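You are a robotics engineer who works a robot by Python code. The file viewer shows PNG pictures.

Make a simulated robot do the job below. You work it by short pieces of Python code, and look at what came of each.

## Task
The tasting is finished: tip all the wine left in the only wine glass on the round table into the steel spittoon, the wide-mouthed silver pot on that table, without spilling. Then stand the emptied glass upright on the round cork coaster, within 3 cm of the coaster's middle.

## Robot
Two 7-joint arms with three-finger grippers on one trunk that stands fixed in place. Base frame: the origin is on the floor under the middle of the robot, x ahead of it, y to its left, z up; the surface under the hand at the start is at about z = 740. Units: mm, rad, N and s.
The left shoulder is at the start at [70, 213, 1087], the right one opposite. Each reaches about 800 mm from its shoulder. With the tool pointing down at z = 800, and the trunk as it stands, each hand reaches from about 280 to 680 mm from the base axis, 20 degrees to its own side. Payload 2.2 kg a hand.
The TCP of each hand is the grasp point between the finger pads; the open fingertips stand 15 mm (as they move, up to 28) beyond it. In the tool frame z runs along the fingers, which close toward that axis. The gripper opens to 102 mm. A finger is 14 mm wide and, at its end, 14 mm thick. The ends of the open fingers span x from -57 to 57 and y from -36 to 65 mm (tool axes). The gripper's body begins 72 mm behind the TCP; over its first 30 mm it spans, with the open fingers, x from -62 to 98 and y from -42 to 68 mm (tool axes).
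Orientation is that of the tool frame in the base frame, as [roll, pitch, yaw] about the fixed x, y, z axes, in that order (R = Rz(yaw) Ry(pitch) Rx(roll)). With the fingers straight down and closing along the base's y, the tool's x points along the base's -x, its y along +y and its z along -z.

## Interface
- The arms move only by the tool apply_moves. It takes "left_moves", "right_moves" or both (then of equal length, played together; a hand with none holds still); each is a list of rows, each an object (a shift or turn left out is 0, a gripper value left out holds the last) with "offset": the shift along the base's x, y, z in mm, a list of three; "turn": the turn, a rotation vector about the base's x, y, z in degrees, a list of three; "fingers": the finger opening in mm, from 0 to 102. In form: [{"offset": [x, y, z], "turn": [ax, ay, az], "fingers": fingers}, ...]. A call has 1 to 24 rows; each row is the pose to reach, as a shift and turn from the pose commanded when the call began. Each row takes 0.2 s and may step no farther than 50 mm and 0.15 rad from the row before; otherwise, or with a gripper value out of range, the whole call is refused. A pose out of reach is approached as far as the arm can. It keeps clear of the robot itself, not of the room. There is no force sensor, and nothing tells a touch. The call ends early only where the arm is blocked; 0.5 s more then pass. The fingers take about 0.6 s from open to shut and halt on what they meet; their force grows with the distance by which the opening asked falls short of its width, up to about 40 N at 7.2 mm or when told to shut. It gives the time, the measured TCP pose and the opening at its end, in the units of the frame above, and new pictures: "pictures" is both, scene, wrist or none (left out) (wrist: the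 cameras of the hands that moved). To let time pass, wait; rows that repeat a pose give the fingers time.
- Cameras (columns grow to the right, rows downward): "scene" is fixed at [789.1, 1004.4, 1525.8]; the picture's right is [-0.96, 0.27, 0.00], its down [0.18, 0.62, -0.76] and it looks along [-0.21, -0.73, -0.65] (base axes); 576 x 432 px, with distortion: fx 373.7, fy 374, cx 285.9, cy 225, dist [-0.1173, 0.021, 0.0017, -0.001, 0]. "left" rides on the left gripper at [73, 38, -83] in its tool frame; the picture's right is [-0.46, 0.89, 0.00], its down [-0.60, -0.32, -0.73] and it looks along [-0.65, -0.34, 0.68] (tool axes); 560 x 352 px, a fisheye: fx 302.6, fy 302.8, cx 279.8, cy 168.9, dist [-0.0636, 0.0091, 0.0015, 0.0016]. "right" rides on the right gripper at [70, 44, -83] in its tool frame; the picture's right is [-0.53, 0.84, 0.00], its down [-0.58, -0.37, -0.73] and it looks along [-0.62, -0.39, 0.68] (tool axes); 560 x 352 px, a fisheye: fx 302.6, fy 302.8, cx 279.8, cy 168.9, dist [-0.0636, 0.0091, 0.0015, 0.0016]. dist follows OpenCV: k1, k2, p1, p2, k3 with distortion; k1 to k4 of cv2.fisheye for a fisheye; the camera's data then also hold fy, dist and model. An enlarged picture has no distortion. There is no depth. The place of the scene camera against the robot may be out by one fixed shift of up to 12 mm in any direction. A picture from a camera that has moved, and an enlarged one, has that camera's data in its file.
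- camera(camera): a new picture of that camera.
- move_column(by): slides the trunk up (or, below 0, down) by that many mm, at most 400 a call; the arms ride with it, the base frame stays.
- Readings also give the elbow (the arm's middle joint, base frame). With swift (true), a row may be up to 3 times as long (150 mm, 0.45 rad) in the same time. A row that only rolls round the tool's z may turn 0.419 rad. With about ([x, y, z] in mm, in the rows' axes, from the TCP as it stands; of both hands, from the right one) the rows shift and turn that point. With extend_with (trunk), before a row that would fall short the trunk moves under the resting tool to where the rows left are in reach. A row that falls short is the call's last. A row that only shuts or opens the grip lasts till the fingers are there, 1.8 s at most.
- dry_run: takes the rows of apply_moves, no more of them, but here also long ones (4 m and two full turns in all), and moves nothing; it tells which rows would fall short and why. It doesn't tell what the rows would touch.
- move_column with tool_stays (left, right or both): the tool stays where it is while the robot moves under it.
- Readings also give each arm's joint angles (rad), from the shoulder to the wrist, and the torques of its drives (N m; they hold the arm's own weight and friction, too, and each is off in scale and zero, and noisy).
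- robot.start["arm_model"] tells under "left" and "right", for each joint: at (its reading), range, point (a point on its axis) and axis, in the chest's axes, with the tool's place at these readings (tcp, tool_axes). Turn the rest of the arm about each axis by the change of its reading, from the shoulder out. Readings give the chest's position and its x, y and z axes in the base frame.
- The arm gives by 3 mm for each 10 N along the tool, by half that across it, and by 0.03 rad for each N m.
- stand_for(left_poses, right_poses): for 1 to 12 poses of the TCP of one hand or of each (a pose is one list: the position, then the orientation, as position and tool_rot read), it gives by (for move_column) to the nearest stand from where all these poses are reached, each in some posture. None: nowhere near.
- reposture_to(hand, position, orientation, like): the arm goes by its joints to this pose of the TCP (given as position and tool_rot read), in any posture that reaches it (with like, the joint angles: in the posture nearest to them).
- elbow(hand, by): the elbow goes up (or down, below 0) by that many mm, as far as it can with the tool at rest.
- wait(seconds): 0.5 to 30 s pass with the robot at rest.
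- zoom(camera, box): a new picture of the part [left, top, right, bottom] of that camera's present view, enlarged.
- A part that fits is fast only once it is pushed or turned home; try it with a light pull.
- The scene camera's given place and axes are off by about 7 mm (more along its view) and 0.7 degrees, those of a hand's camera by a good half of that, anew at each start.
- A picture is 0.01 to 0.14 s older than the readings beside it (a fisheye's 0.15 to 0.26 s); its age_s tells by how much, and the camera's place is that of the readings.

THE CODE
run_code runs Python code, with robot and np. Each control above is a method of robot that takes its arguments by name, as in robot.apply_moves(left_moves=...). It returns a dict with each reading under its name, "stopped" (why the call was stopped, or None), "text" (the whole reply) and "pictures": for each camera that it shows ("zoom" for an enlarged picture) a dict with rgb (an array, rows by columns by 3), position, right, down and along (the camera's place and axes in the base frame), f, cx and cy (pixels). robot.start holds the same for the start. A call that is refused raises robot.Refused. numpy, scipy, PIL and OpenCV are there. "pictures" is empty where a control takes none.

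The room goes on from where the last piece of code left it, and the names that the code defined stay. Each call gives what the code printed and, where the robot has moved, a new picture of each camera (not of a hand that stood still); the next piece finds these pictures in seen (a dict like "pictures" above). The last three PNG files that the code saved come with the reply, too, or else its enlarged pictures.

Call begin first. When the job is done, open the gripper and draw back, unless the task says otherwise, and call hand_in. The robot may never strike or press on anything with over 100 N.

Request:
begin()

```text
The code runs in /workdir/runs/start0.
t: 0.0
left_position: [417.0, 392.3, 1160.4]
left_tool_rot: [3.141, 0.0, 3.141]
left_width: 100.1
left_joint angles: [-0.286, 2.3, 0.564, 1.379, 2.241, -1.836, 0.216]
left_joint torques: [10.17, 8.59, 5.19, -4.7, -0.1, -0.03, -0.08]
left_elbow: [152.9, 430.1, 1285.8]
right_position: [409.2, 51.0, 1233.9]
right_tool_rot: [-3.141, -0.001, 3.141]
right_width: 99.7
right_joint angles: [2.442, -0.14, -1.714, 0.74, -0.759, 2.011, -2.136]
right_joint torques: [12.15, 4.36, 2.51, -2.56, -0.14, -0.11, 0.05]
right_elbow: [264.0, -140.3, 1314.9]
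trunk travel left (down, up): [-625.0, 315.0]
chest position: [0.1, 0.2, 1087.6]
chest axes: [[1.0, -0.0004, 0.0], [0.0004, 1.0, 0.0], [0.0, 0.0, 1.0]]
at 0 s; pictures: scene, right, left
```

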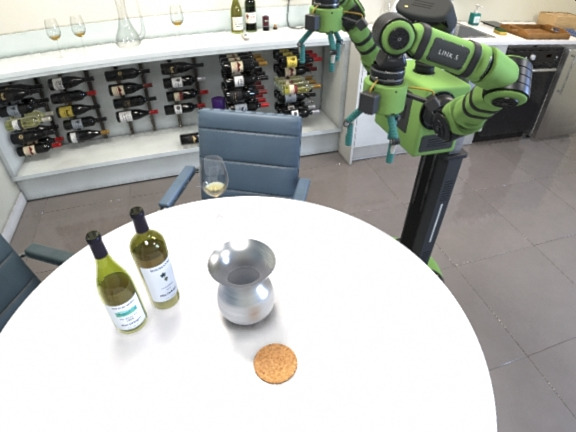

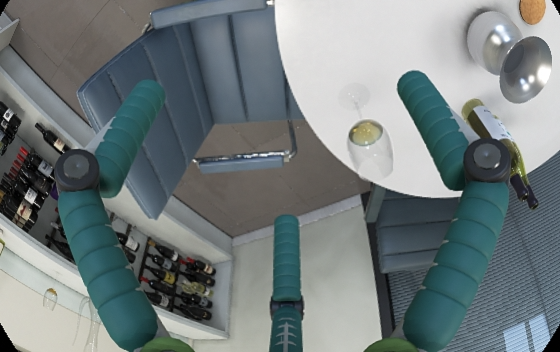

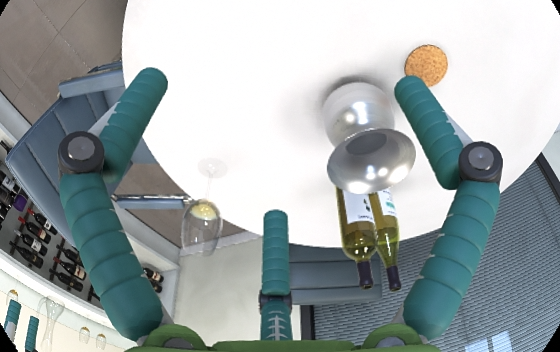

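```python
import json
s=robot.start
for k,v in s.items():
    if k not in('pictures','text'): print(k, v)
for k,p in s['pictures'].items():
    print(k,{a:b for a,b in p.items() if a!='rgb'})
z=robot.zoom(camera='scene',box=[170,140,270,240])
z1=z['pictures']['zoom']; print({a:b for a,b in z1.items() if a!='rgb'}, z1['rgb'].shape)
z=robot.zoom(camera='scene',box=[180,220,340,400])
z2=z['pictures']['zoom']; print({a:b for a,b in z2.items() if a!='rgb'})
```

```text
stopped None
t 0.0
left_position [417.0, 392.3, 1160.4]
left_tool_rot [3.141, 0.0, 3.141]
left_width 100.1
left_joint angles [-0.286, 2.3, 0.564, 1.379, 2.241, -1.836, 0.216]
left_joint torques [10.17, 8.59, 5.19, -4.7, -0.1, -0.03, -0.08]
left_elbow [152.9, 430.1, 1285.8]
right_position [409.2, 51.0, 1233.9]
right_tool_rot [-3.141, -0.001, 3.141]
right_width 99.7
right_joint angles [2.442, -0.14, -1.714, 0.74, -0.759, 2.011, -2.136]
right_joint torques [12.15, 4.36, 2.51, -2.56, -0.14, -0.11, 0.05]
right_elbow [264.0, -140.3, 1314.9]
trunk travel left (down, up) [-625.0, 315.0]
chest position [0.1, 0.2, 1087.6]
chest axes [[1.0, -0.0004, 0.0], [0.0004, 1.0, 0.0], [0.0, 0.0, 1.0]]
arm_model {'left': {'at': [-0.28693, 2.30052, 0.56374, 1.37829, 2.24188, -1.83591, 0.21677], 'range': [[-1.15192, 2.96706], [-0.40143, 2.56563], [-2.56563, 2.56563], [0.03491, 2.51327], [-2.86234, 2.86234], [-2.00713, 2.00713], [-3.00197, 3.00197]], 'point': [[70.0, 146.2, 0.0], [70.0, 213.3, 0.0], [87.1, 280.7, 57.9], [153.4, 427.9, 196.9], [237.7, 432.4, 237.6], [416.1, 393.2, 287.3], [416.1, 393.2, 232.3]], 'axis': [[0.0, -1.0, 0.0], [0.9591, 0.0, -0.283], [-0.1887, -0.7454, -0.6394], [0.3342, 0.5635, -0.7555], [-0.9425, 0.207, -0.2625], [-0.2145, -0.9767, -0.0004], [-0.0004, -0.0003, 1.0]], 'slides': [False, False, False, False,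 False, False, False], 'tcp': [416.2, 393.2, 73.8], 'tool_axes': [[-1.0, -0.0007, -0.0004], [-0.0007, 1.0, 0.0003], [0.0004, 0.0003, -1.0]]}, 'right': {'at': [2.44102, -0.14032, -1.71391, 0.73985, -0.75904, 2.00992, -2.13576], 'range': [[-1.15192, 2.96706], [-0.40143, 2.56563], [-2.56563, 2.56563], [0.03491, 2.51327], [-2.86234, 2.86234], [-2.00713, 2.00713], [-3.00197, 3.00197]], 'point': [[70.0, -146.2, 0.0], [70.0, -213.3, 0.0], [127.8, -200.6, 68.5], [263.1, -142.9, 222.6], [318.2, -92.9, 279.4], [410.0, 51.7, 360.0], [410.0, 51.7, 305.0]], 'axis': [[0.0, -1.0, 0.0], [0.7644, 0.0, -0.6447], [0.6383, 0.14, 0.7569], [-0.7695, 0.1413, 0.6228], [0.4848, 0.7641, 0.4256], [-0.8444, 0.5357, 0.0001], [0.0002, 0.0004, -1.0]], 'slides': [False, False, False, False, False, False, False], 'tcp': [410.0, 51.8, 146.5], 'tool_axes': [[-1.0, 0.0004, -0.0002], [0.0004, 1.0, 0.0004], [0.0002, 0.0004, -1.0]]}}
scene {'position': array([ 789.1, 1004.4, 1525.8]), 'right': array([-0.9624,  0.2716,  0.    ]), 'down': array([ 0.176 ,  0.6237, -0.7616]), 'along': array([-0.2068, -0.733 , -0.6481]), 'f': 373.7, 'cx': 285.9, 'cy': 225.0, 'fy': 374.0, 'dist': array([-0.1173,  0.021 ,  0.0017, -0.001 ,  0.    ]), 'model': 'radial', 'age_s': 0.04}
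right {'position': array([ 339.6,   96.4, 1316.2]), 'right': array([5.346e-01, 8.451e-01, 8.000e-04]), 'down': array([ 0.5758, -0.365 ,  0.7316]), 'along': array([ 0.6186, -0.3907, -0.6818]), 'f': 302.6, 'cx': 279.8, 'cy': 168.9, 'fy': 302.8, 'dist': array([-0.0636,  0.0091,  0.0015,  0.0016]), 'model': 'fisheye', 'age_s': 0.229}
left {'position': array([ 342.1,  432. , 1243.4]), 'right': array([ 4.643e-01,  8.857e-01, -3.000e-04]), 'down': array([ 0.605 , -0.3168,  0.7305]), 'along': array([ 0.6469, -0.3393, -0.6829]), 'f': 302.6, 'cx': 279.8, 'cy': 168.9, 'fy': 302.8, 'dist': array([-0.0636,  0.0091,  0.0015,  0.0016]), 'model': 'fisheye', 'age_s': 0.21}
{'position': array([ 789.1, 1004.4, 1525.8]), 'right': array([-0.9624,  0.2716,  0.    ]), 'down': array([ 0.176 ,  0.6237, -0.7616]), 'along': array([-0.2068, -0.733 , -0.6481]), 'f': 1599.8, 'cx': 574.3, 'cy': 370.4, 'age_s': 0.04} (435, 576, 3)
{'position': array([ 789.1, 1004.4, 1525.8]), 'right': array([-0.9624,  0.2716,  0.    ]), 'down': array([ 0.176 ,  0.6237, -0.7616]), 'along': array([-0.2068, -0.733 , -0.6481]), 'f': 875.6, 'cx': 350.9, 'cy': 11.8, 'age_s': 0.04}
at 0 s; pictures: 002_zoom.png, 003_zoom.png
```

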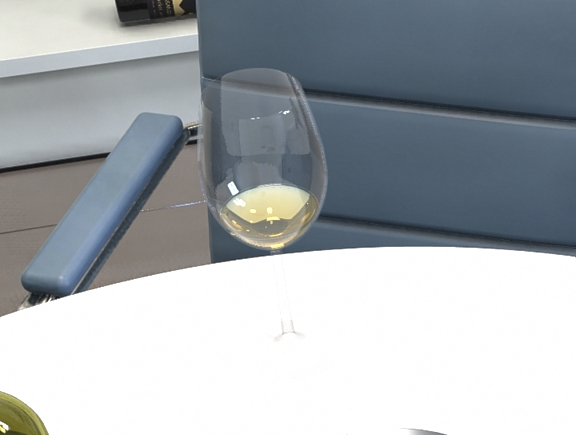

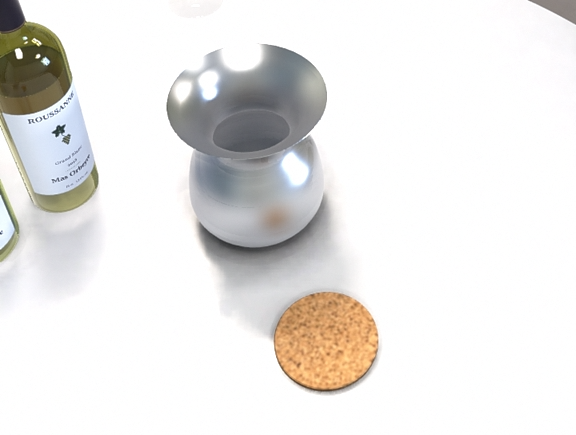

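```python
import cv2
from PIL import Image
from scipy.spatial.transform import Rotation as Rot
def ray(p,u,v):
    m=p.get('model',None)
    fx=p['f']; fy=p.get('fy',fx)
    K=np.array([[fx,0,p['cx']],[0,fy,p['cy']],[0,0,1.]])
    pt=np.array([[[u,v]]],float)
    if m=='fisheye':
        x,y=cv2.fisheye.undistortPoints(pt,K,np.array(p['dist'],float))[0,0]
    elif m=='radial':
        x,y=cv2.undistortPoints(pt,K,np.array(p['dist'],float))[0,0]
    else:
        x=(u-p['cx'])/fx; y=(v-p['cy'])/fy
    d=x*np.array(p['right'])+y*np.array(p['down'])+np.array(p['along'])
    return np.array(p['position'],float), d/np.linalg.norm(d)
def proj(p,X):
    X=np.atleast_2d(np.array(X,float))-np.array(p['position'])
    c=np.stack([X@p['right'],X@p['down'],X@p['along']],1)
    m=p.get('model',None); fx=p['f']; fy=p.get('fy',fx)
    K=np.array([[fx,0,p['cx']],[0,fy,p['cy']],[0,0,1.]])
    if m=='fisheye':
        r=np.hypot(c[:,0],c[:,1]); th=np.arctan2(r,c[:,2]); k=p['dist']
        td=th*(1+k[0]*th**2+k[1]*th**4+k[2]*th**6+k[3]*th**8)
        return np.stack([fx*td*c[:,0]/np.maximum(r,1e-9)+p['cx'],fy*td*c[:,1]/np.maximum(r,1e-9)+p['cy']],1)
    if m=='radial':
        return cv2.projectPoints(c.reshape(-1,1,3),np.zeros(3),np.zeros(3),K,np.array(p['dist'],float))[0].reshape(-1,2)
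    return np.stack([fx*c[:,0]/c[:,2]+p['cx'],fy*c[:,1]/c[:,2]+p['cy']],1)
def hit(p,u,v,z):
    o,d=ray(p,u,v); return o+d*(z-o[2])/d[2]
def tri(*obs):
    A=np.zeros((3,3)); b=np.zeros(3); rs=[]
    for p,u,v in obs:
        o,d=ray(p,u,v); M=np.eye(3)-np.outer(d,d); A+=M; b+=M@o; rs.append((o,M))
    X=np.linalg.solve(A,b)
    return X.round(1),[round(float(np.linalg.norm(M@(X-o))),1) for o,M in rs]
def zm(cam,box):
    return robot.zoom(camera=cam,box=box)['pictures']['zoom']
np.set_printoptions(suppress=True,precision=3)
z3=zm('right',[310,70,430,200])
z4=zm('left',[150,140,260,270])
z5=zm('left',[300,30,470,210])
P0=s['pictures']
```

```text
at 0 s; pictures: 004_zoom.png, 005_zoom.png, 006_zoom.png
```

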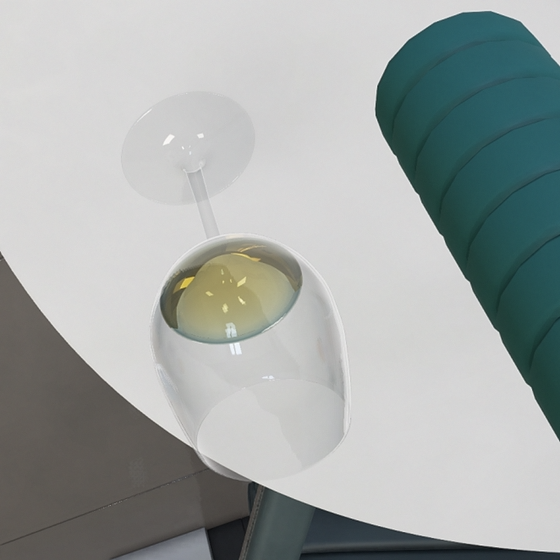

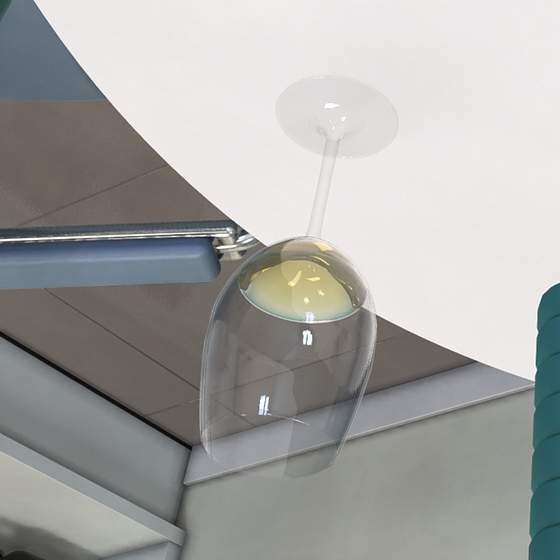

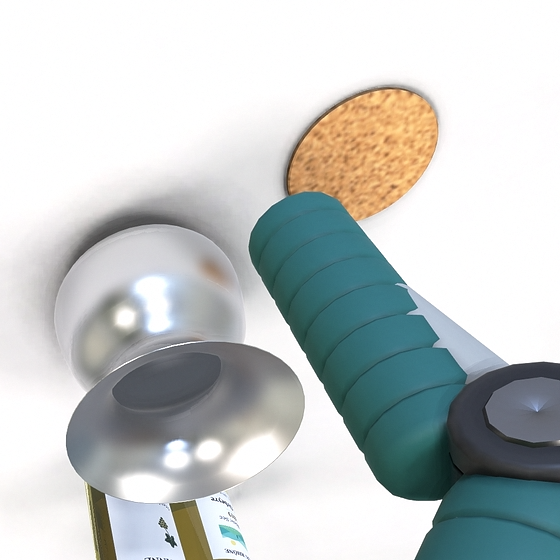

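```python
print('foot',tri((z3,188,149),(z4,337,117)), tri((z3,188,149),(z4,337,117),(z1,289,346)))
print('wine centre',tri((z3,232,290),(z4,302,283)),tri((z3,232,290),(z4,302,283),(z1,269,211)))
print('rim',tri((z3,271,430),(z1,252,87)))
print('coaster',tri((z2,326.5,340),(z5,363,155)), hit(z2,326.5,340,745),hit(z5,363,155,745))
print('spit',tri((z2,247,101),(z5,186,422)), tri((z2,247,101),(z5,186,422),(P0['right'],526,69)))
from scipy.optimize import least_squares
def fitcircle(obs,x0):
    def f(x):
        r=[]
        for p,pts in obs:
            for u,v in pts:
                h=hit(p,u,v,x[2]); r.append(np.hypot(h[0]-x[0],h[1]-x[1])-x[3])
        return r
    o=least_squares(f,x0); return o.x.round(1), np.round(o.fun,1)
print(fitcircle([(z2,[(167,105),(247,44),(327,94),(247,158),(190,65),(305,137)]),(z5,[(66,445),(185,342),(305,400),(170,502),(270,465),(100,383)])],[650,450,900,80]))
print(fitcircle([(z2,[(275,341),(326,292),(378,340),(326,389)]),(z5,[(288,180),(390,88),(438,130),(400,199),(330,110)])],[650,650,745,50]))
print(fitcircle([(z3,[(121,158),(190,91),(255,138),(180,205)]),(z4,[(276,108),(330,75),(398,125),(345,158)])],[650,50,745,35]))
print(fitcircle([(z3,[(160,305),(232,236),(302,277),(225,343)]),(z4,[(238,280),(366,292),(310,322)])],[650,50,865,35]))
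for u,v in [(165,300),(131,325)]: print(hit(P0['scene'],u,v,745))
```

```text
foot (array([733.9,  43.9, 753.2]), [4.2, 4.2]) (array([740. ,  40.7, 747.8]), [3.8, 5.9, 3.5])
wine centre (array([734.5,  43.5, 877.7]), [4.3, 4.3]) (array([740.5,  40.5, 873.2]), [4.1, 5.7, 2.6])
rim (array([741.1,  40.9, 974.1]), [1.3, 1.3])
coaster (array([690.8, 581.5, 741.1]), [3.8, 3.8]) [693.746 580.543 745.   ] [684.686 582.509 745.   ]
spit (array([723.3, 408.8, 904.5]), [4.3, 4.3]) (array([722.3, 411.9, 908.7]), [4.6, 5.7, 3.4])
(array([722.8, 405.1, 909.4,  77.3]), array([ 1.8,  1.1, -1.5, -1.9,  1.8, -2. , -1.4,  3.5,  2.6, -3.5,  0.4,
       -0.9]))
(array([691.4, 579.6, 743.6,  50.3]), array([ 1.1,  0.6, -3.1, -1.5, -1.8,  2.2,  0.9, -0.2,  1.7]))
(array([737. ,  42.3, 749.3,  38.2]), array([-2.5, -4. ,  3. ,  5. ,  2.7,  3.3, -3.6, -4. ]))
(array([738.5,  41.4, 876.2,  34.5]), array([-1.1, -2.1,  2.8,  4.3,  3.1, -2.1, -4.9]))
[930.263 328.358 745.   ]
[1017.941  387.139  745.   ]
at 0 s; pictures: none, as the robot has not moved
```

```python
S0=P0['scene']
print('table',fitcircle([(S0,[(240,196),(330,208),(400,243),(460,305),(490,380),(100,237),(30,295)]),(P0['right'],[(274,10),(290,95),(330,155),(400,192)]),(P0['left'],[(122,50),(140,135),(240,230),(380,243),(520,185)])],[900,500,742,600]))
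print('chair',tri((S0,301,116),(P0['right'],77,95)),tri((S0,200,111),(P0['right'],155,218)))
print('bottle tops',tri((S0,136,210),(P0['left'],366,286)),tri((S0,92,235),(P0['left'],395,288)))
# glass profile from silhouettes
def prof(p,pts,c):
    out=[]
    for u,v in pts:
        o,d=ray(p,u,v); t=((np.array(c)-o[:2])@d[:2])/(d[:2]@d[:2]); X=o+t*d
        sgn=np.sign(d[0]*(X[1]-c[1])-d[1]*(X[0]-c[0]))
        out.append((round(float(X[2]),0),round(float(sgn*np.hypot(*(X[:2]-c))),1)))
    return out
print(prof(z1,[(203,92),(297,80),(198,150),(327,165),(210,205),(320,212),(275,250),(286,325),(252,68)],np.array([741,41.])))
print(prof(z3,[(151,335),(348,360),(196,455),(351,420),(210,236),(194,172)],np.array([738,45.])))
print(prof(z4,[(205,345),(377,322),(200,440),(342,445),(314,236),(332,140)],np.array([733,41.])))
AM=s['arm_model']
def fk(hand,q,cz=1087.6):
    m=AM[hand]; T=np.eye(4); pts=[]
    for i in range(7):
        a=np.array(m['axis'][i]); a/=np.linalg.norm(a); p=np.array(m['point'][i])
        pts.append(T[:3,:3]@p+T[:3,3]+[0,0,cz])
        R=Rot.from_rotvec(a*(q[i]-m['at'][i])).as_matrix(); Ti=np.eye(4); Ti[:3,:3]=R; Ti[:3,3]=p-R@p; T=T@Ti
    return T[:3,:3]@np.array(m['tcp'])+T[:3,3]+[0,0,cz], T[:3,:3]@np.array(m['tool_axes']).T, np.array(pts)
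print(fk('left',s['left_joint angles']))
z6=zm('scene',[330,50,440,170])
```

```text
table (array([786.6, 517.4, 744.8, 607. ]), array([  1.6,  -0.3,  -3.4,  -3.8,  -9.9,  -0.7,  -7.6,  -1.4,   4.7,
         6.9,  -0.9,   2.5,   6.7,  10.3, -31.7,  26.9]))
chair (array([ 331.9, -385.8,  876.2]), [0.4, 0.4]) (array([ 730.7, -582.2,  866.2]), [0.3, 0.3])
bottle tops (array([ 929.6,  321.1, 1038.1]), [2.5, 2.5]) (array([1018.8,  371.8, 1031.1]), [2.9, 2.9])
[(976.0, 33.1), (977.0, -29.4), (933.0, 43.0), (908.0, -42.6), (887.0, 41.5), (869.0, -33.7), (841.0, 1.7), (771.0, 1.9), (990.0, -1.0)]
[(899.0, -44.4), (952.0, 37.0), (980.0, -37.1), (984.0, 29.3), (835.0, -3.5), (777.0, -1.5)]
[(922.0, -40.9), (892.0, 43.8), (973.0, -31.6), (966.0, 36.0), (840.0, 1.3), (767.0, -0.1)]
(array([ 416.073,  393.303, 1161.577]), array([[-1.   ,  0.   ,  0.001],
       [ 0.   ,  1.   ,  0.001],
       [-0.001,  0.001, -1.   ]]), array([[  70.   ,  146.2  , 1087.6  ],
       [  70.   ,  213.3  , 1087.6  ],
       [  87.036,  280.731, 1145.482],
       [ 153.183,  428.006, 1284.476],
       [ 237.456,  432.472, 1325.236],
       [ 415.798,  393.188, 1375.077],
       [ 415.843,  393.218, 1320.077]]))
at 0 s; pictures: 007_zoom.png
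```

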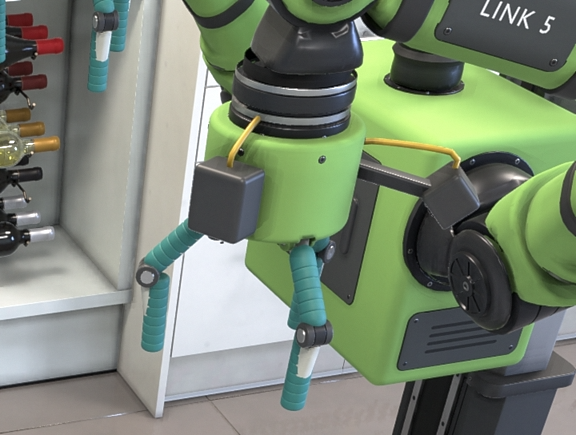

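```python
def Rtool(yaw,pitch,roll=0):
    y,p=np.radians([yaw,pitch])
    z=np.array([np.cos(y)*np.cos(p),np.sin(y)*np.cos(p),-np.sin(p)])
    x=np.array([np.cos(y)*np.sin(p),np.sin(y)*np.sin(p),np.cos(p)])
    R=np.stack([x,np.cross(z,x),z],1)
    return R@Rot.from_rotvec([0,0,np.radians(roll)]).as_matrix()
def rpy(R): return Rot.from_matrix(R).as_euler('xyz').tolist()
def ik(hand,pos,R,q0,cz=1087.6,elb=None,w=0.02):
    lo,hi=np.array(AM[hand]['range']).T
    def f(q):
        p,Rq,pts=fk(hand,q,cz)
        r=list(p-pos)+list(300*Rot.from_matrix(Rq@R.T).as_rotvec())
        if elb is not None: r+=list(w*(pts[3]-elb))
        else: r+=list(0.5*(q-q0))
        return r
    o=least_squares(f,np.clip(q0,lo+.02,hi-.02),bounds=(lo+.01,hi-.01))
    p,Rq,pts=fk(hand,o.x,cz)
    return o.x,round(float(np.linalg.norm(p-pos)),1),pts[3].round(0)
q0=np.array([0.3,1.6,0.5,1.3,-0.9,0.8,0.2])
rng=np.random.default_rng(0)
for name,pos,R in [('pre',[560,120,980],Rtool(-14,12)),('grasp',[740,42,805],Rtool(-14,12)),('pour',[722,250,1070],Rtool(0,12,-130)),('coaster',[691,580,810],Rtool(20,12))]:
    print(name)
    for elb in ([300,450,1050],[300,400,900]):
        sols=[]
        for k in range(8):
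            lo,hi=np.array(AM['left']['range']).T
            q,e,el=ik('left',np.array(pos),R,rng.uniform(lo,hi)*0.7,elb=np.array(elb))
            if e<2 and not any(np.abs(q-x).max()<0.1 for x in sols): sols.append(q); print('  ',q.round(2),e,el)
```

```text
pre
   [ 1.42  0.92 -1.65  2.27 -0.01 -1.11 -1.57] 0.0 [ 273.  436. 1055.]
   [ 0.28 -0.12 -0.1   2.27  0.1  -1.21  2.99] 0.1 [180. 174. 808.]
   [ 0.7   0.74 -0.81  2.27  0.05 -1.13 -2.18] 0.0 [238. 401. 919.]
   [ 0.28 -0.12 -0.1   2.27  0.1  -1.21  2.99] 0.1 [180. 173. 808.]
grasp
   [ 0.62 -0.19 -0.12  0.99  0.06 -0.26  2.99] 0.1 [264. 152. 863.]
   [ 1.21  0.23 -1.82  0.99 -0.44 -0.6  -1.06] 0.1 [349. 256. 976.]
   [ 1.21  0.23 -1.82  0.99  2.7   0.6   2.09] 0.1 [349. 256. 976.]
   [ 0.62 -0.19 -0.12  0.99  0.06 -0.27  2.99] 0.1 [264. 152. 863.]
   [ 0.62 -0.31  0.12  0.98 -2.85  0.29 -0.63] 0.2 [260. 124. 869.]
pour
   [ 1.4   0.82 -1.23  1.6   0.38 -0.86  0.2 ] 0.0 [ 294.  415. 1058.]
   [ 1.09  0.66 -0.73  1.6  -2.82  0.96  2.99] 0.0 [301. 384. 990.]
   [ 0.97  0.53 -0.49  1.6   0.28 -1.01 -0.36] 0.0 [305. 353. 958.]
   [ 2.25 -0.39  2.56  1.6   2.78  0.71  0.06] 0.1 [ 308.  115. 1248.]
   [ 0.99  0.56 -0.54  1.6  -2.85  1.    2.83] 0.0 [304. 361. 964.]
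coaster
   [ 1.36  0.77 -2.48  0.66 -0.74 -0.49  0.03] 0.0 [ 290.  410. 1017.]
   [ 0.72  0.69 -0.35  0.66  0.9  -0.03  2.99] 0.2 [248. 397. 925.]
   [ 1.38  0.39  2.56  0.66 -0.09 -0.67  0.72] 0.0 [ 333.  343. 1012.]
   [ 1.24  0.83 -2.07  0.66  2.25  0.41  2.99] 0.1 [ 275.  420. 1004.]
   [ 0.73  0.71 -0.44  0.66  2.85  0.02  1.12] 0.0 [247. 401. 929.]
   [ 0.7   0.56  0.06  0.66  1.23 -0.16  2.27] 0.0 [255. 375. 911.]
   [ 0.72  0.69 -0.37  0.66  0.63 -0.02 -2.99] 0.0 [248. 398. 926.]
at 0 s; pictures: none, as the robot has not moved
```

```python
ST=dict(s)
def upd(r):
    for k,v in r.items():
        if k not in('pictures','text'): ST[k]=v
    return r
def pose(h): return np.array(ST[h+'_position'],float), Rot.from_euler('xyz',ST[h+'_tool_rot']).as_matrix()
CMD={h:pose(h) for h in('left','right')}
def show(h):
    print(h,ST[h+'_position'],ST[h+'_tool_rot'],'w',ST[h+'_width'],'q',ST[h+'_joint angles'],'el',ST[h+'_elbow'],'chest',ST['chest position'],'t',ST['t'],'stopped',ST['stopped'])
def rows_for(h,poses,fingers=None):
    p0,R0=CMD[h]; rows=[]
    for p,R in poses:
        row={'offset':(np.array(p)-p0).tolist(),'turn':np.degrees(Rot.from_matrix(R@R0.T).as_rotvec()).tolist()}
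        if fingers is not None: row['fingers']=fingers
        rows.append(row)
    return rows
def play(h,poses,fingers=None,pictures=None):
    r=None
    for i in range(0,len(poses),24):
        ch=poses[i:i+24]; kw={h+'_moves':rows_for(h,ch,fingers)}
        if pictures and i+24>=len(poses): kw['pictures']=pictures
        r=upd(robot.apply_moves(**kw))
        if r['stopped']:
            print('STOPPED',r['text']); CMD[h]=pose(h); return r
        CMD[h]=(np.array(ch[-1][0],float),ch[-1][1])
    return r
def line(h,p,R=None,step=30,astep=0.1,smooth=True):
    p0,R0=CMD[h]; p=np.array(p,float); R=R0 if R is None else R
    rv=Rot.from_matrix(R@R0.T).as_rotvec()
    n=max(np.linalg.norm(p-p0)/step,np.linalg.norm(rv)/astep)
    n=max(1,int(np.ceil(n*(1.571 if smooth else 1))))
    ts=np.arange(1,n+1)/n
    if smooth: ts=(1-np.cos(np.pi*ts))/2
    return [(p0+(p-p0)*t,Rot.from_rotvec(rv*t).as_matrix()@R0) for t in ts]
def go(h,p,R=None,step=30,astep=0.1,fingers=None,smooth=True,pictures=None):
    return play(h,line(h,p,R,step,astep,smooth),fingers,pictures)
r=go('right',[430,-220,1220],step=45); show('right')
Rg=Rtool(-14,12)
q,e,el=ik('left',np.array([600,130,1100.]),Rg,np.array([1.42,0.92,-1.65,2.0,0,-1.1,-1.57]),elb=np.array([300,450,1100]))
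print(q,e,el)
try:
    r=upd(robot.reposture_to(hand='left',position=[600,130,1100],orientation=rpy(Rg),like=q.tolist())); print(r['text'])
    CMD['left']=(np.array([600,130,1100.]),Rg)
except robot.Refused as ex: print(ex)
```

```text
right [431.0, -219.1, 1217.9] [3.14, -0.001, 3.139] w 99.7 q [2.543, 0.593, -1.939, 1.285, -0.862, 1.995, -2.445] el [228.8, -361.4, 1299.9] chest [0.3, 0.1, 1087.2] t 2.5 stopped None
[ 1.602  0.894 -1.404  2.121  0.454 -1.051 -1.875] 0.0 [ 281.  431. 1099.]
t: 7.7
left_position: [599.6, 131.0, 1099.3]
left_tool_rot: [-3.123, -1.36, -0.267]
left_width: 100.1
left_joint angles: [1.573, 0.892, -1.368, 2.122, 0.457, -1.059, -1.902]
left_joint torques: [14.64, 0.08, 8.23, -1.66, -1.16, 0.48, -0.08]
left_elbow: [279.2, 430.1, 1093.5]
right_position: [431.3, -218.7, 1218.4]
right_tool_rot: [-3.141, -0.001, 3.141]
right_width: 99.7
right_joint angles: [2.546, 0.592, -1.95, 1.283, -0.859, 1.991, -2.45]
right_joint torques: [12.14, -2.65, 4.21, -2.46, -0.1, -0.03, -0.01]
right_elbow: [226.6, -358.0, 1300.6]
trunk travel left (down, up): [-625.0, 315.0]
chest position: [0.1, 0.2, 1088.1]
chest axes: [[1.0, 0.0, 0.0], [0.0, 1.0, -0.0001], [0.0, 0.0001, 1.0]]
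at 8 s; pictures: scene, right, left
```

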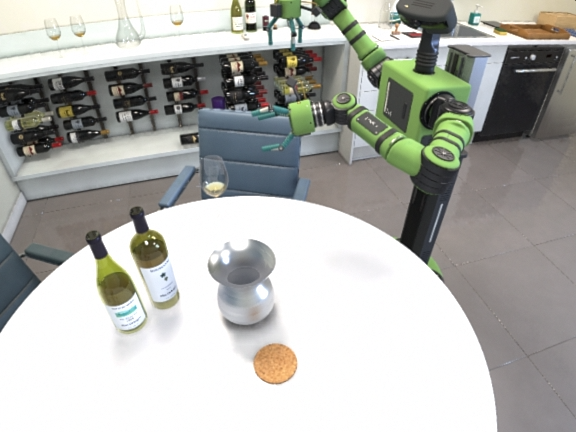

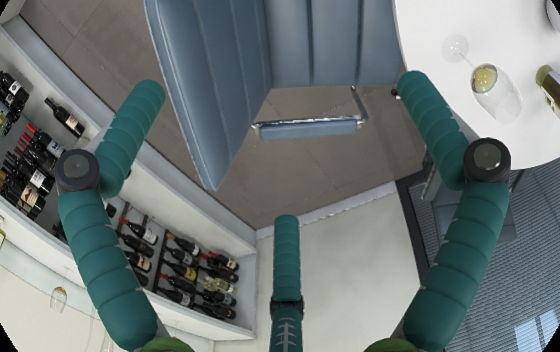

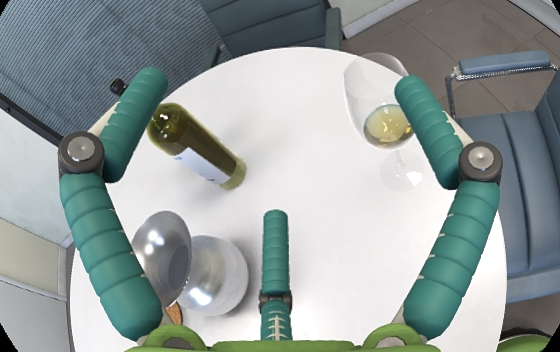

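```python
V=[]
def cam(c): return robot.camera(camera=c)['pictures'][c]
def grip(h,w,n=3):
    return upd(robot.apply_moves(**{h+'_moves':[{'fingers':w}]*n}))
L100=cam('left')
grip('left',14); show('left'); L14=cam('left'); zL14=zm('left',[200,70,360,230])
grip('left',42); show('left'); L42=cam('left'); zs=zm('scene',[250,85,350,160])
def up(a,k=2): return cv2.resize(a,None,fx=k,fy=k,interpolation=cv2.INTER_CUBIC)
Image.fromarray(np.vstack([up(L14['rgb']),up(L42['rgb'])])).save('a.png')
Image.fromarray(zs['rgb']).save('b.png')
```

```text
left [599.7, 130.9, 1099.4] [-3.123, -1.36, -0.267] w 11.9 q [1.573, 0.892, -1.368, 2.122, 0.457, -1.058, -1.902] el [279.2, 430.1, 1093.5] chest [0.1, 0.2, 1088.0] t 8.8 stopped None
left [599.7, 130.9, 1099.4] [-3.123, -1.36, -0.267] w 39.9 q [1.573, 0.892, -1.368, 2.122, 0.457, -1.058, -1.902] el [279.2, 430.1, 1093.5] chest [0.1, 0.2, 1088.0] t 9.8 stopped None
at 10 s; pictures: scene, left, a.png, b.png
```

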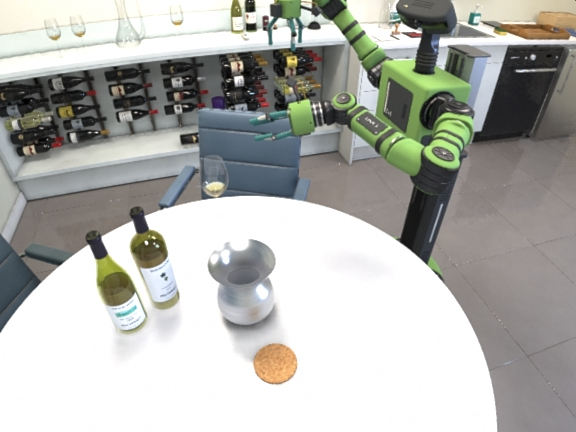

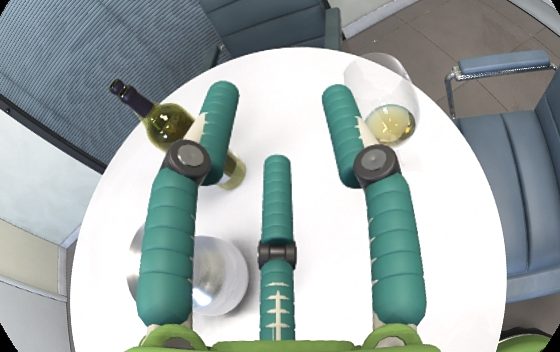

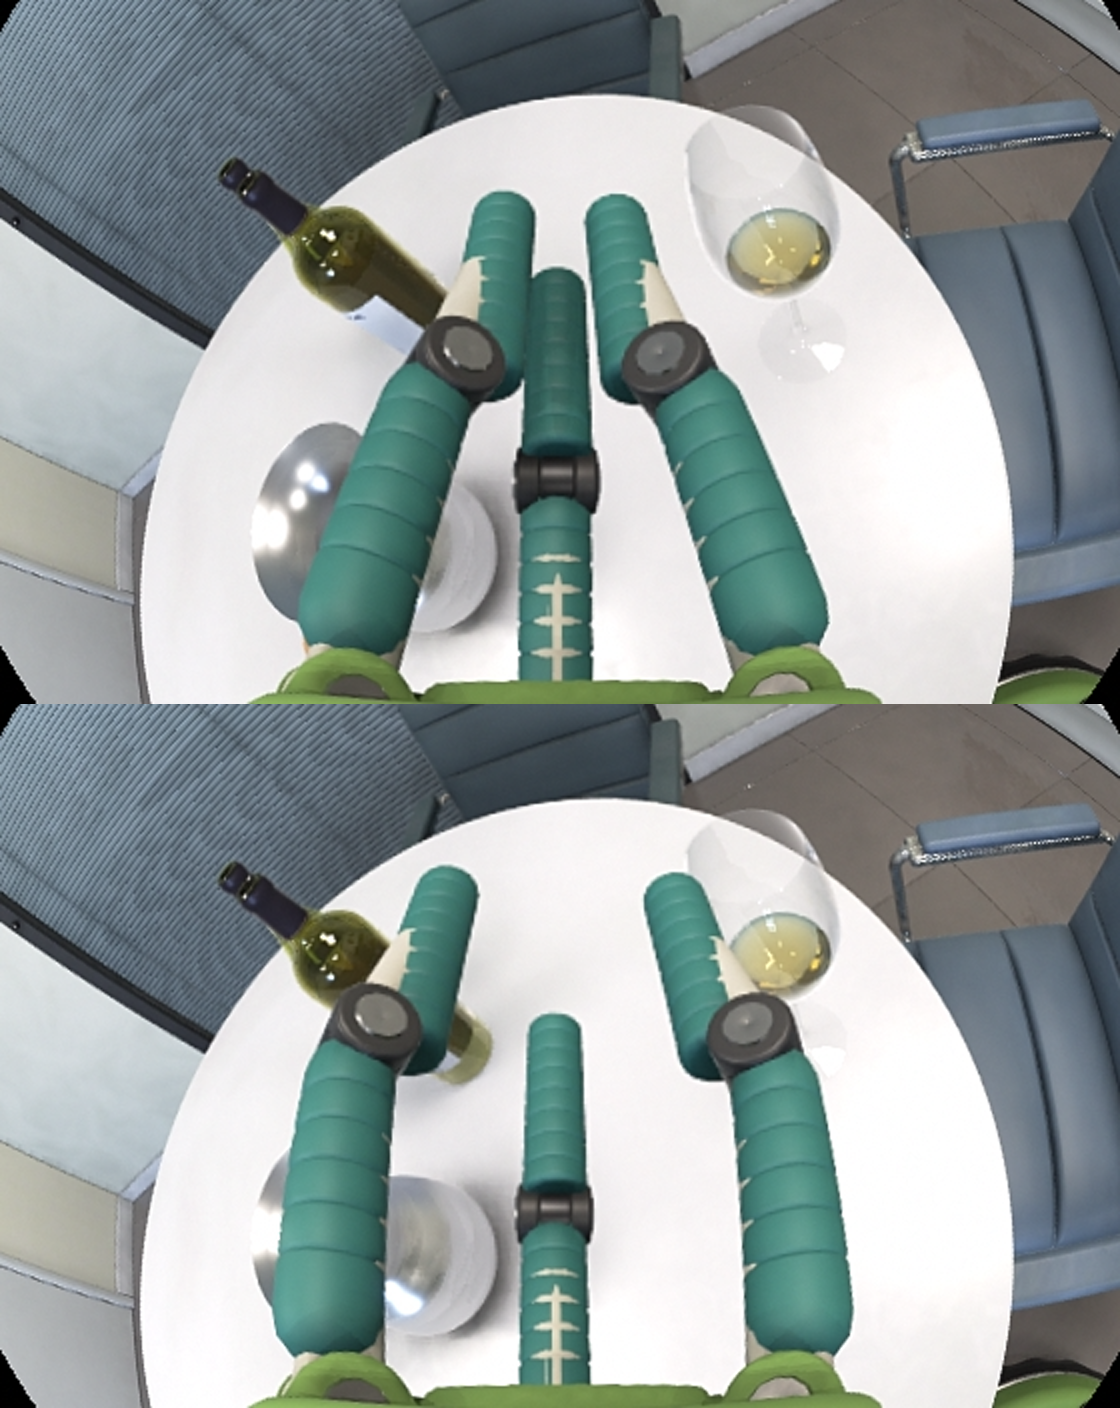

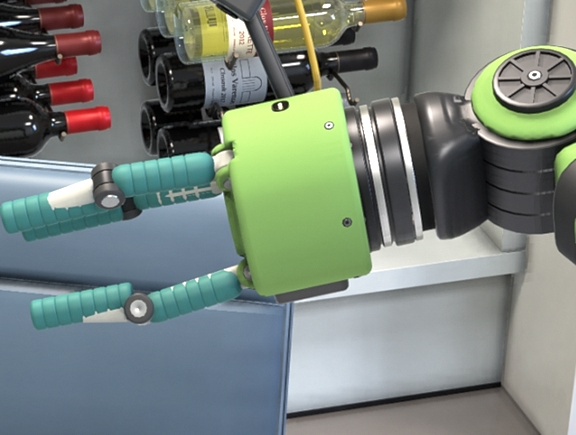

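```python
def zoom_at(c,X,half):
    p=cam(c); u,v=proj(p,X)[0]; H,W=p['rgb'].shape[:2]
    b=[int(max(0,u-half)),int(max(0,v-half)),int(min(W,u+half)),int(min(H,v+half))]
    return zm(c,b)
go('left',[600,90,980],step=40); show('left')
A1=cam('left')
go('left',[610,74,880],step=30); show('left')
A2=cam('left')
zA2=zoom_at('left',[740,42,790],70)
Image.fromarray(np.vstack([up(A1['rgb']),up(A2['rgb'])])).save('a.png')
Image.fromarray(zA2['rgb']).save('b.png')
```

```text
left [598.9, 91.2, 980.8] [-3.121, -1.362, -0.269] w 39.9 q [1.306, 0.775, -1.482, 2.096, 0.033, -1.08, -1.702] el [298.0, 405.0, 1029.5] chest [0.4, -0.1, 1087.5] t 11.4 stopped None
left [609.4, 75.7, 881.0] [-3.124, -1.359, -0.265] w 39.9 q [1.093, 0.674, -1.534, 1.901, -0.269, -0.99, -1.564] el [298.4, 379.4, 972.4] chest [0.4, -0.1, 1087.5] t 13.0 stopped None
at 15 s; pictures: scene, left, a.png, b.png
```

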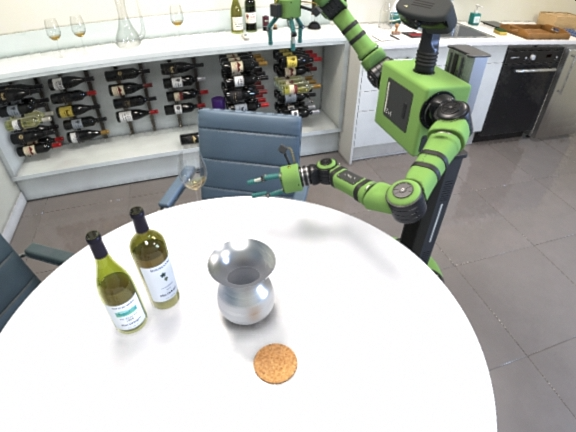

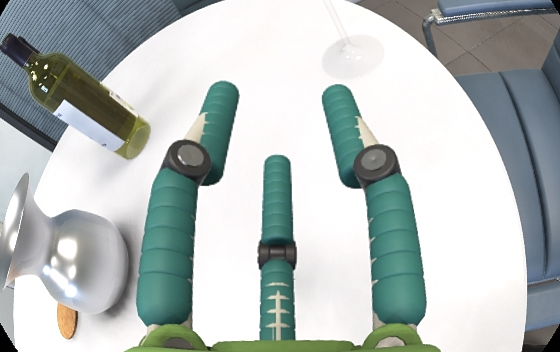

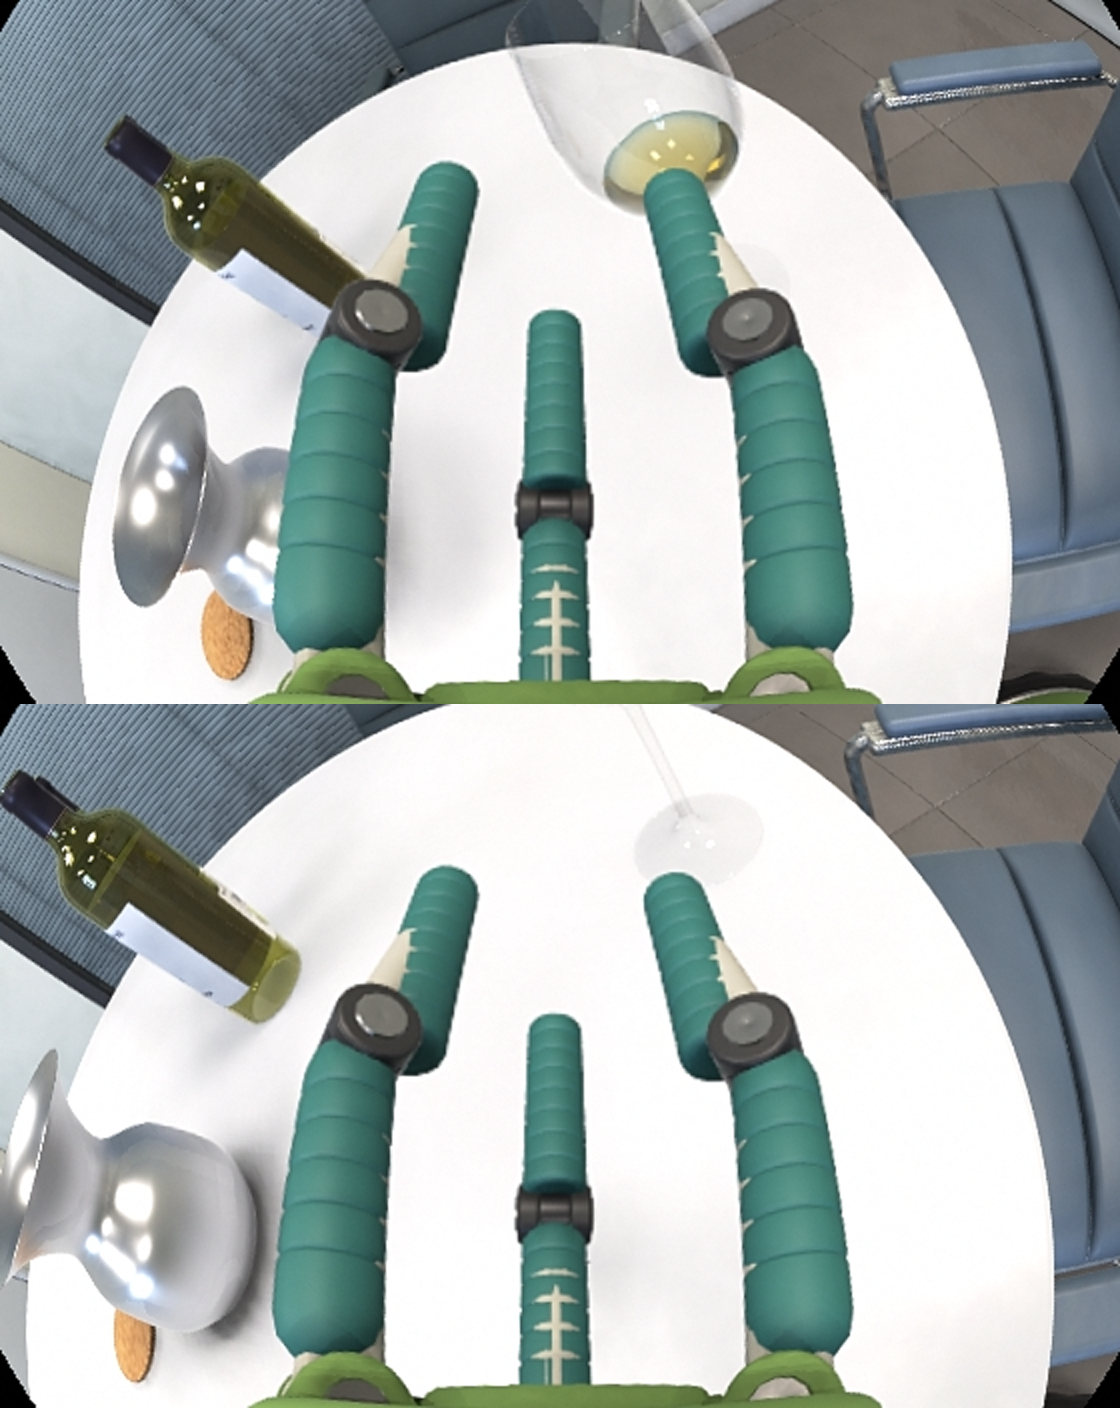

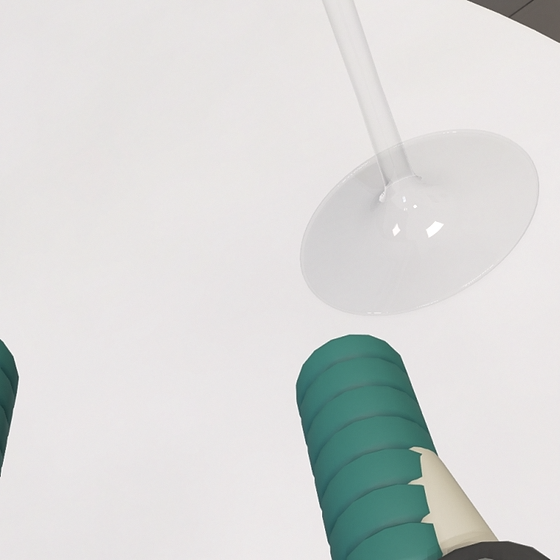

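```python
B0=seen['left']
za=zm('scene',[150,135,260,235])
r=upd(robot.wait(seconds=2)); show('left')
zb=zm('scene',[150,135,260,235])
zB=zm('left',[300,0,410,100])
print('before',hit(zA2,420,222,746), hit(A2,349.5,67,746), hit(B0,353,57,746))
```

```text
left [609.4, 75.7, 880.9] [-3.123, -1.36, -0.266] w 39.9 q [1.093, 0.674, -1.534, 1.901, -0.269, -0.99, -1.564] el [298.4, 379.4, 972.4] chest [0.4, -0.1, 1087.5] t 19.7 stopped None
before [787.843 -17.097 746.   ] [775.505  -3.552 746.   ] [787.145 -14.952 746.   ]
at 20 s; pictures: scene, 026_zoom.png, 028_zoom.png, 029_zoom.png
```

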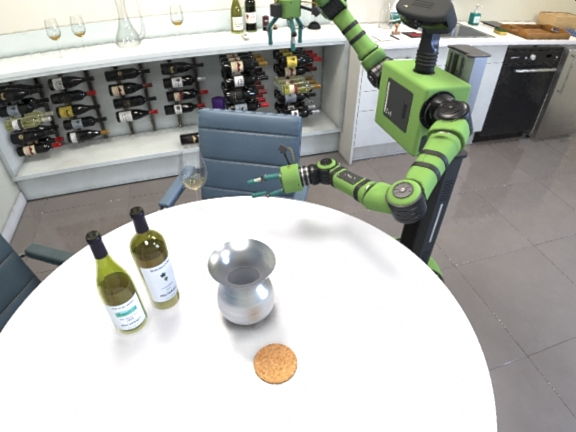

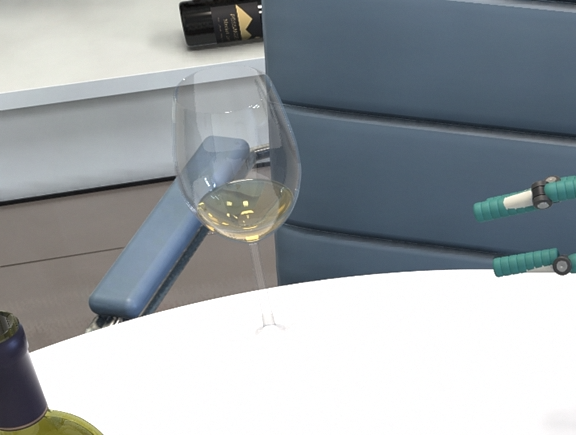

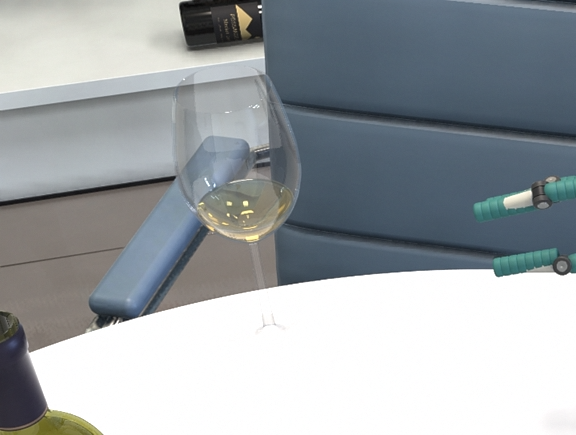

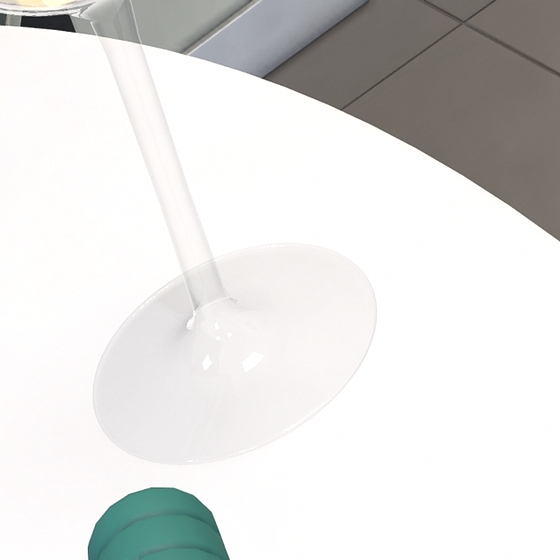

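```python
def teal(rgb):
    a=rgb.astype(float); return (a[...,1]-a[...,0])
def edges(rgb,rows,x0,x1,side):
    T=teal(rgb); out=[]
    for v in rows:
        t=T[v,x0:x1]; m=np.where(t>25)[0]
        if len(m)<5: continue
        thr=np.median(t[m])*0.5
        m=np.where(t>thr)[0]
        if 'l' in side and m[0]>0: i=m[0]; out.append((x0+i-(t[i]-thr)/(t[i]-t[i-1]),v))
        if 'r' in side and m[-1]<len(t)-1: i=m[-1]; out.append((x0+i+(t[i]-thr)/(t[i]-t[i+1]),v))
    return out
def camtool(p,pos,R):
    return R.T@(p['position']-pos), R.T@np.stack([p['right'],p['down'],p['along']],1)
pl,Rl=pose('left'); Bc=cam('left'); ct,cR=camtool(Bc,pl,Rl); print(ct,cR)
data=[]
for img,w,specs in [(Bc,39.9,[(330,range(95,112,3),190,250,'lr'),(330,range(112,160,4),190,250,'r'),(90,range(98,114,3),310,375,'lr'),(90,range(114,165,4),310,375,'l'),(210,range(165,232,5),255,300,'lr')]),
                    (L14,11.9,[(330,range(108,126,3),225,275,'lr'),(90,range(110,128,3),285,335,'lr'),(90,range(128,135,3),290,335,'l')]),
                    (P0['left'],100.1,[(330,range(90,130,4),120,185,'r'),(90,range(95,150,4),385,450,'l'),(210,range(222,285,5),255,300,'lr')])]:
    for ang,rows,x0,x1,side in specs:
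        for u,v in edges(img['rgb'],rows,x0,x1,side): data.append((w,ang,u,v))
def tcam(x):
    Rc=cR@Rot.from_rotvec(np.radians(x[3:6])).as_matrix()
    p=dict(Bc); p.update(position=ct+x[:3],right=Rc[:,0],down=Rc[:,1],along=Rc[:,2]); return p
def res(x):
    p=tcam(x); r=[]
    for w,ang,u,v in data:
        o,d=ray(p,u,v); c=(w/2+x[7])*np.array([np.cos(np.radians(ang)),np.sin(np.radians(ang))])
        dd=d[:2]/np.linalg.norm(d[:2]); e=c-o[:2]
        r.append((abs(dd[0]*e[1]-dd[1]*e[0])-x[6])/0.3)
    return r+list(x[:3]/2.5)+list(x[3:6]/0.3)
o=least_squares(res,[0,0,0,0,0,0,7,7.],loss='soft_l1'); print(o.x, np.std(o.fun)*0.3,len(data)); XC=o.x
pt=tcam(XC)
for ang,u,v in [(330,223,81),(90,337,84),(210,277,155)]:
    oo,d=ray(pt,u,v); c=(39.9/2+XC[7])*np.array([np.cos(np.radians(ang)),np.sin(np.radians(ang))]); t=(c-oo[:2])@d[:2]/(d[:2]@d[:2]); print(ang,oo+t*d)
def fixL(p):
    Rc=np.stack([p['right'],p['down'],p['along']],1); Rt=Rc@cR.T
    Rn=Rc@Rot.from_rotvec(np.radians(XC[3:6])).as_matrix()
    q=dict(p); q.update(position=p['position']+Rt@XC[:3],right=Rn[:,0],down=Rn[:,1],along=Rn[:,2]); return q
footB=[(93,395),(130,315),(200,264),(290,243),(350,258),(377,305),(350,375),(270,440),(180,464),(120,447)]
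for z in (742,746,750):
    H=np.array([hit(fixL(zB),u,v,z)[:2] for u,v in footB])
    oo=least_squares(lambda x:np.hypot(H[:,0]-x[0],H[:,1]-x[1])-x[2],[780,0,38]); print(z,oo.x,oo.fun.round(1))
zR=zoom_at('right',[788,-17,850],55)
```

```text
[ 72.229  38.822 -83.273] [[-0.465 -0.603 -0.648]
 [ 0.885 -0.317 -0.34 ]
 [-0.    -0.732  0.682]]
[ 0.941 -0.858 -0.     1.462  0.331  0.458  6.666  8.792] 0.24325529351838224 154
330 [ 25.911 -15.276  39.153]
90 [-0.195 30.715 38.666]
210 [-24.99  -14.184  36.19 ]
742 [804.86  -25.727  39.417] [-0.7 -0.   0.6  0.  -0.  -0.2 -0.5  0.3  0.7 -0.2]
746 [800.136 -24.313  38.725] [-0.7 -0.   0.6  0.  -0.  -0.2 -0.4  0.3  0.7 -0.2]
750 [795.412 -22.899  38.032] [-0.7 -0.   0.5  0.  -0.  -0.2 -0.4  0.3  0.7 -0.2]
at 20 s; pictures: 033_zoom.png
```

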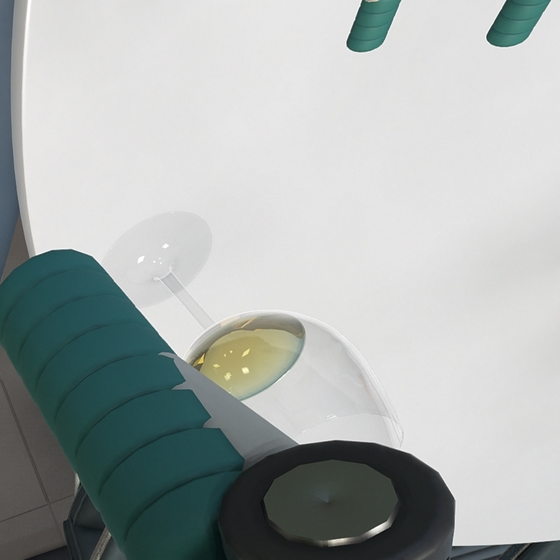

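```python
r=upd(robot.move_column(by=-100,tool_stays='left')); show('left'); show('right')
CMD['right']=pose('right')
Rg=Rtool(-18,12)
go('left',[640,40,930],Rg,step=25); show('left')
zC=zoom_at('left',[792,-20,775],45)
go('left',[670,22,850],Rg,step=25); show('left')
zD=zoom_at('left',[792,-20,775],60)
```

```text
left [609.5, 75.7, 881.3] [-3.121, -1.36, -0.266] w 39.9 q [1.319, 0.712, -1.487, 2.037, 0.04, -1.084, -1.703] el [310.3, 389.3, 930.2] chest [0.7, -0.9, 986.9] t 21.9 stopped None
right [431.5, -219.3, 1119.5] [-3.141, -0.001, 3.141] w 99.7 q [2.548, 0.588, -1.951, 1.279, -0.857, 1.991, -2.452] el [227.3, -361.8, 1204.4] chest [0.7, -0.9, 986.9] t 21.9 stopped None
left [639.4, 40.0, 931.5] [3.132, -1.358, -0.305] w 39.9 q [1.445, 0.609, -1.452, 1.892, 0.223, -0.995, -1.805] el [331.3, 361.6, 957.1] chest [0.6, -0.9, 986.9] t 23.5 stopped None
left [669.3, 24.0, 849.2] [3.137, -1.357, -0.31] w 39.9 q [1.281, 0.503, -1.489, 1.681, -0.003, -0.866, -1.714] el [338.4, 332.1, 910.3] chest [0.6, -0.9, 986.9] t 25.1 stopped None
at 25 s; pictures: scene, right, left, 037_zoom.png, 040_zoom.png
```

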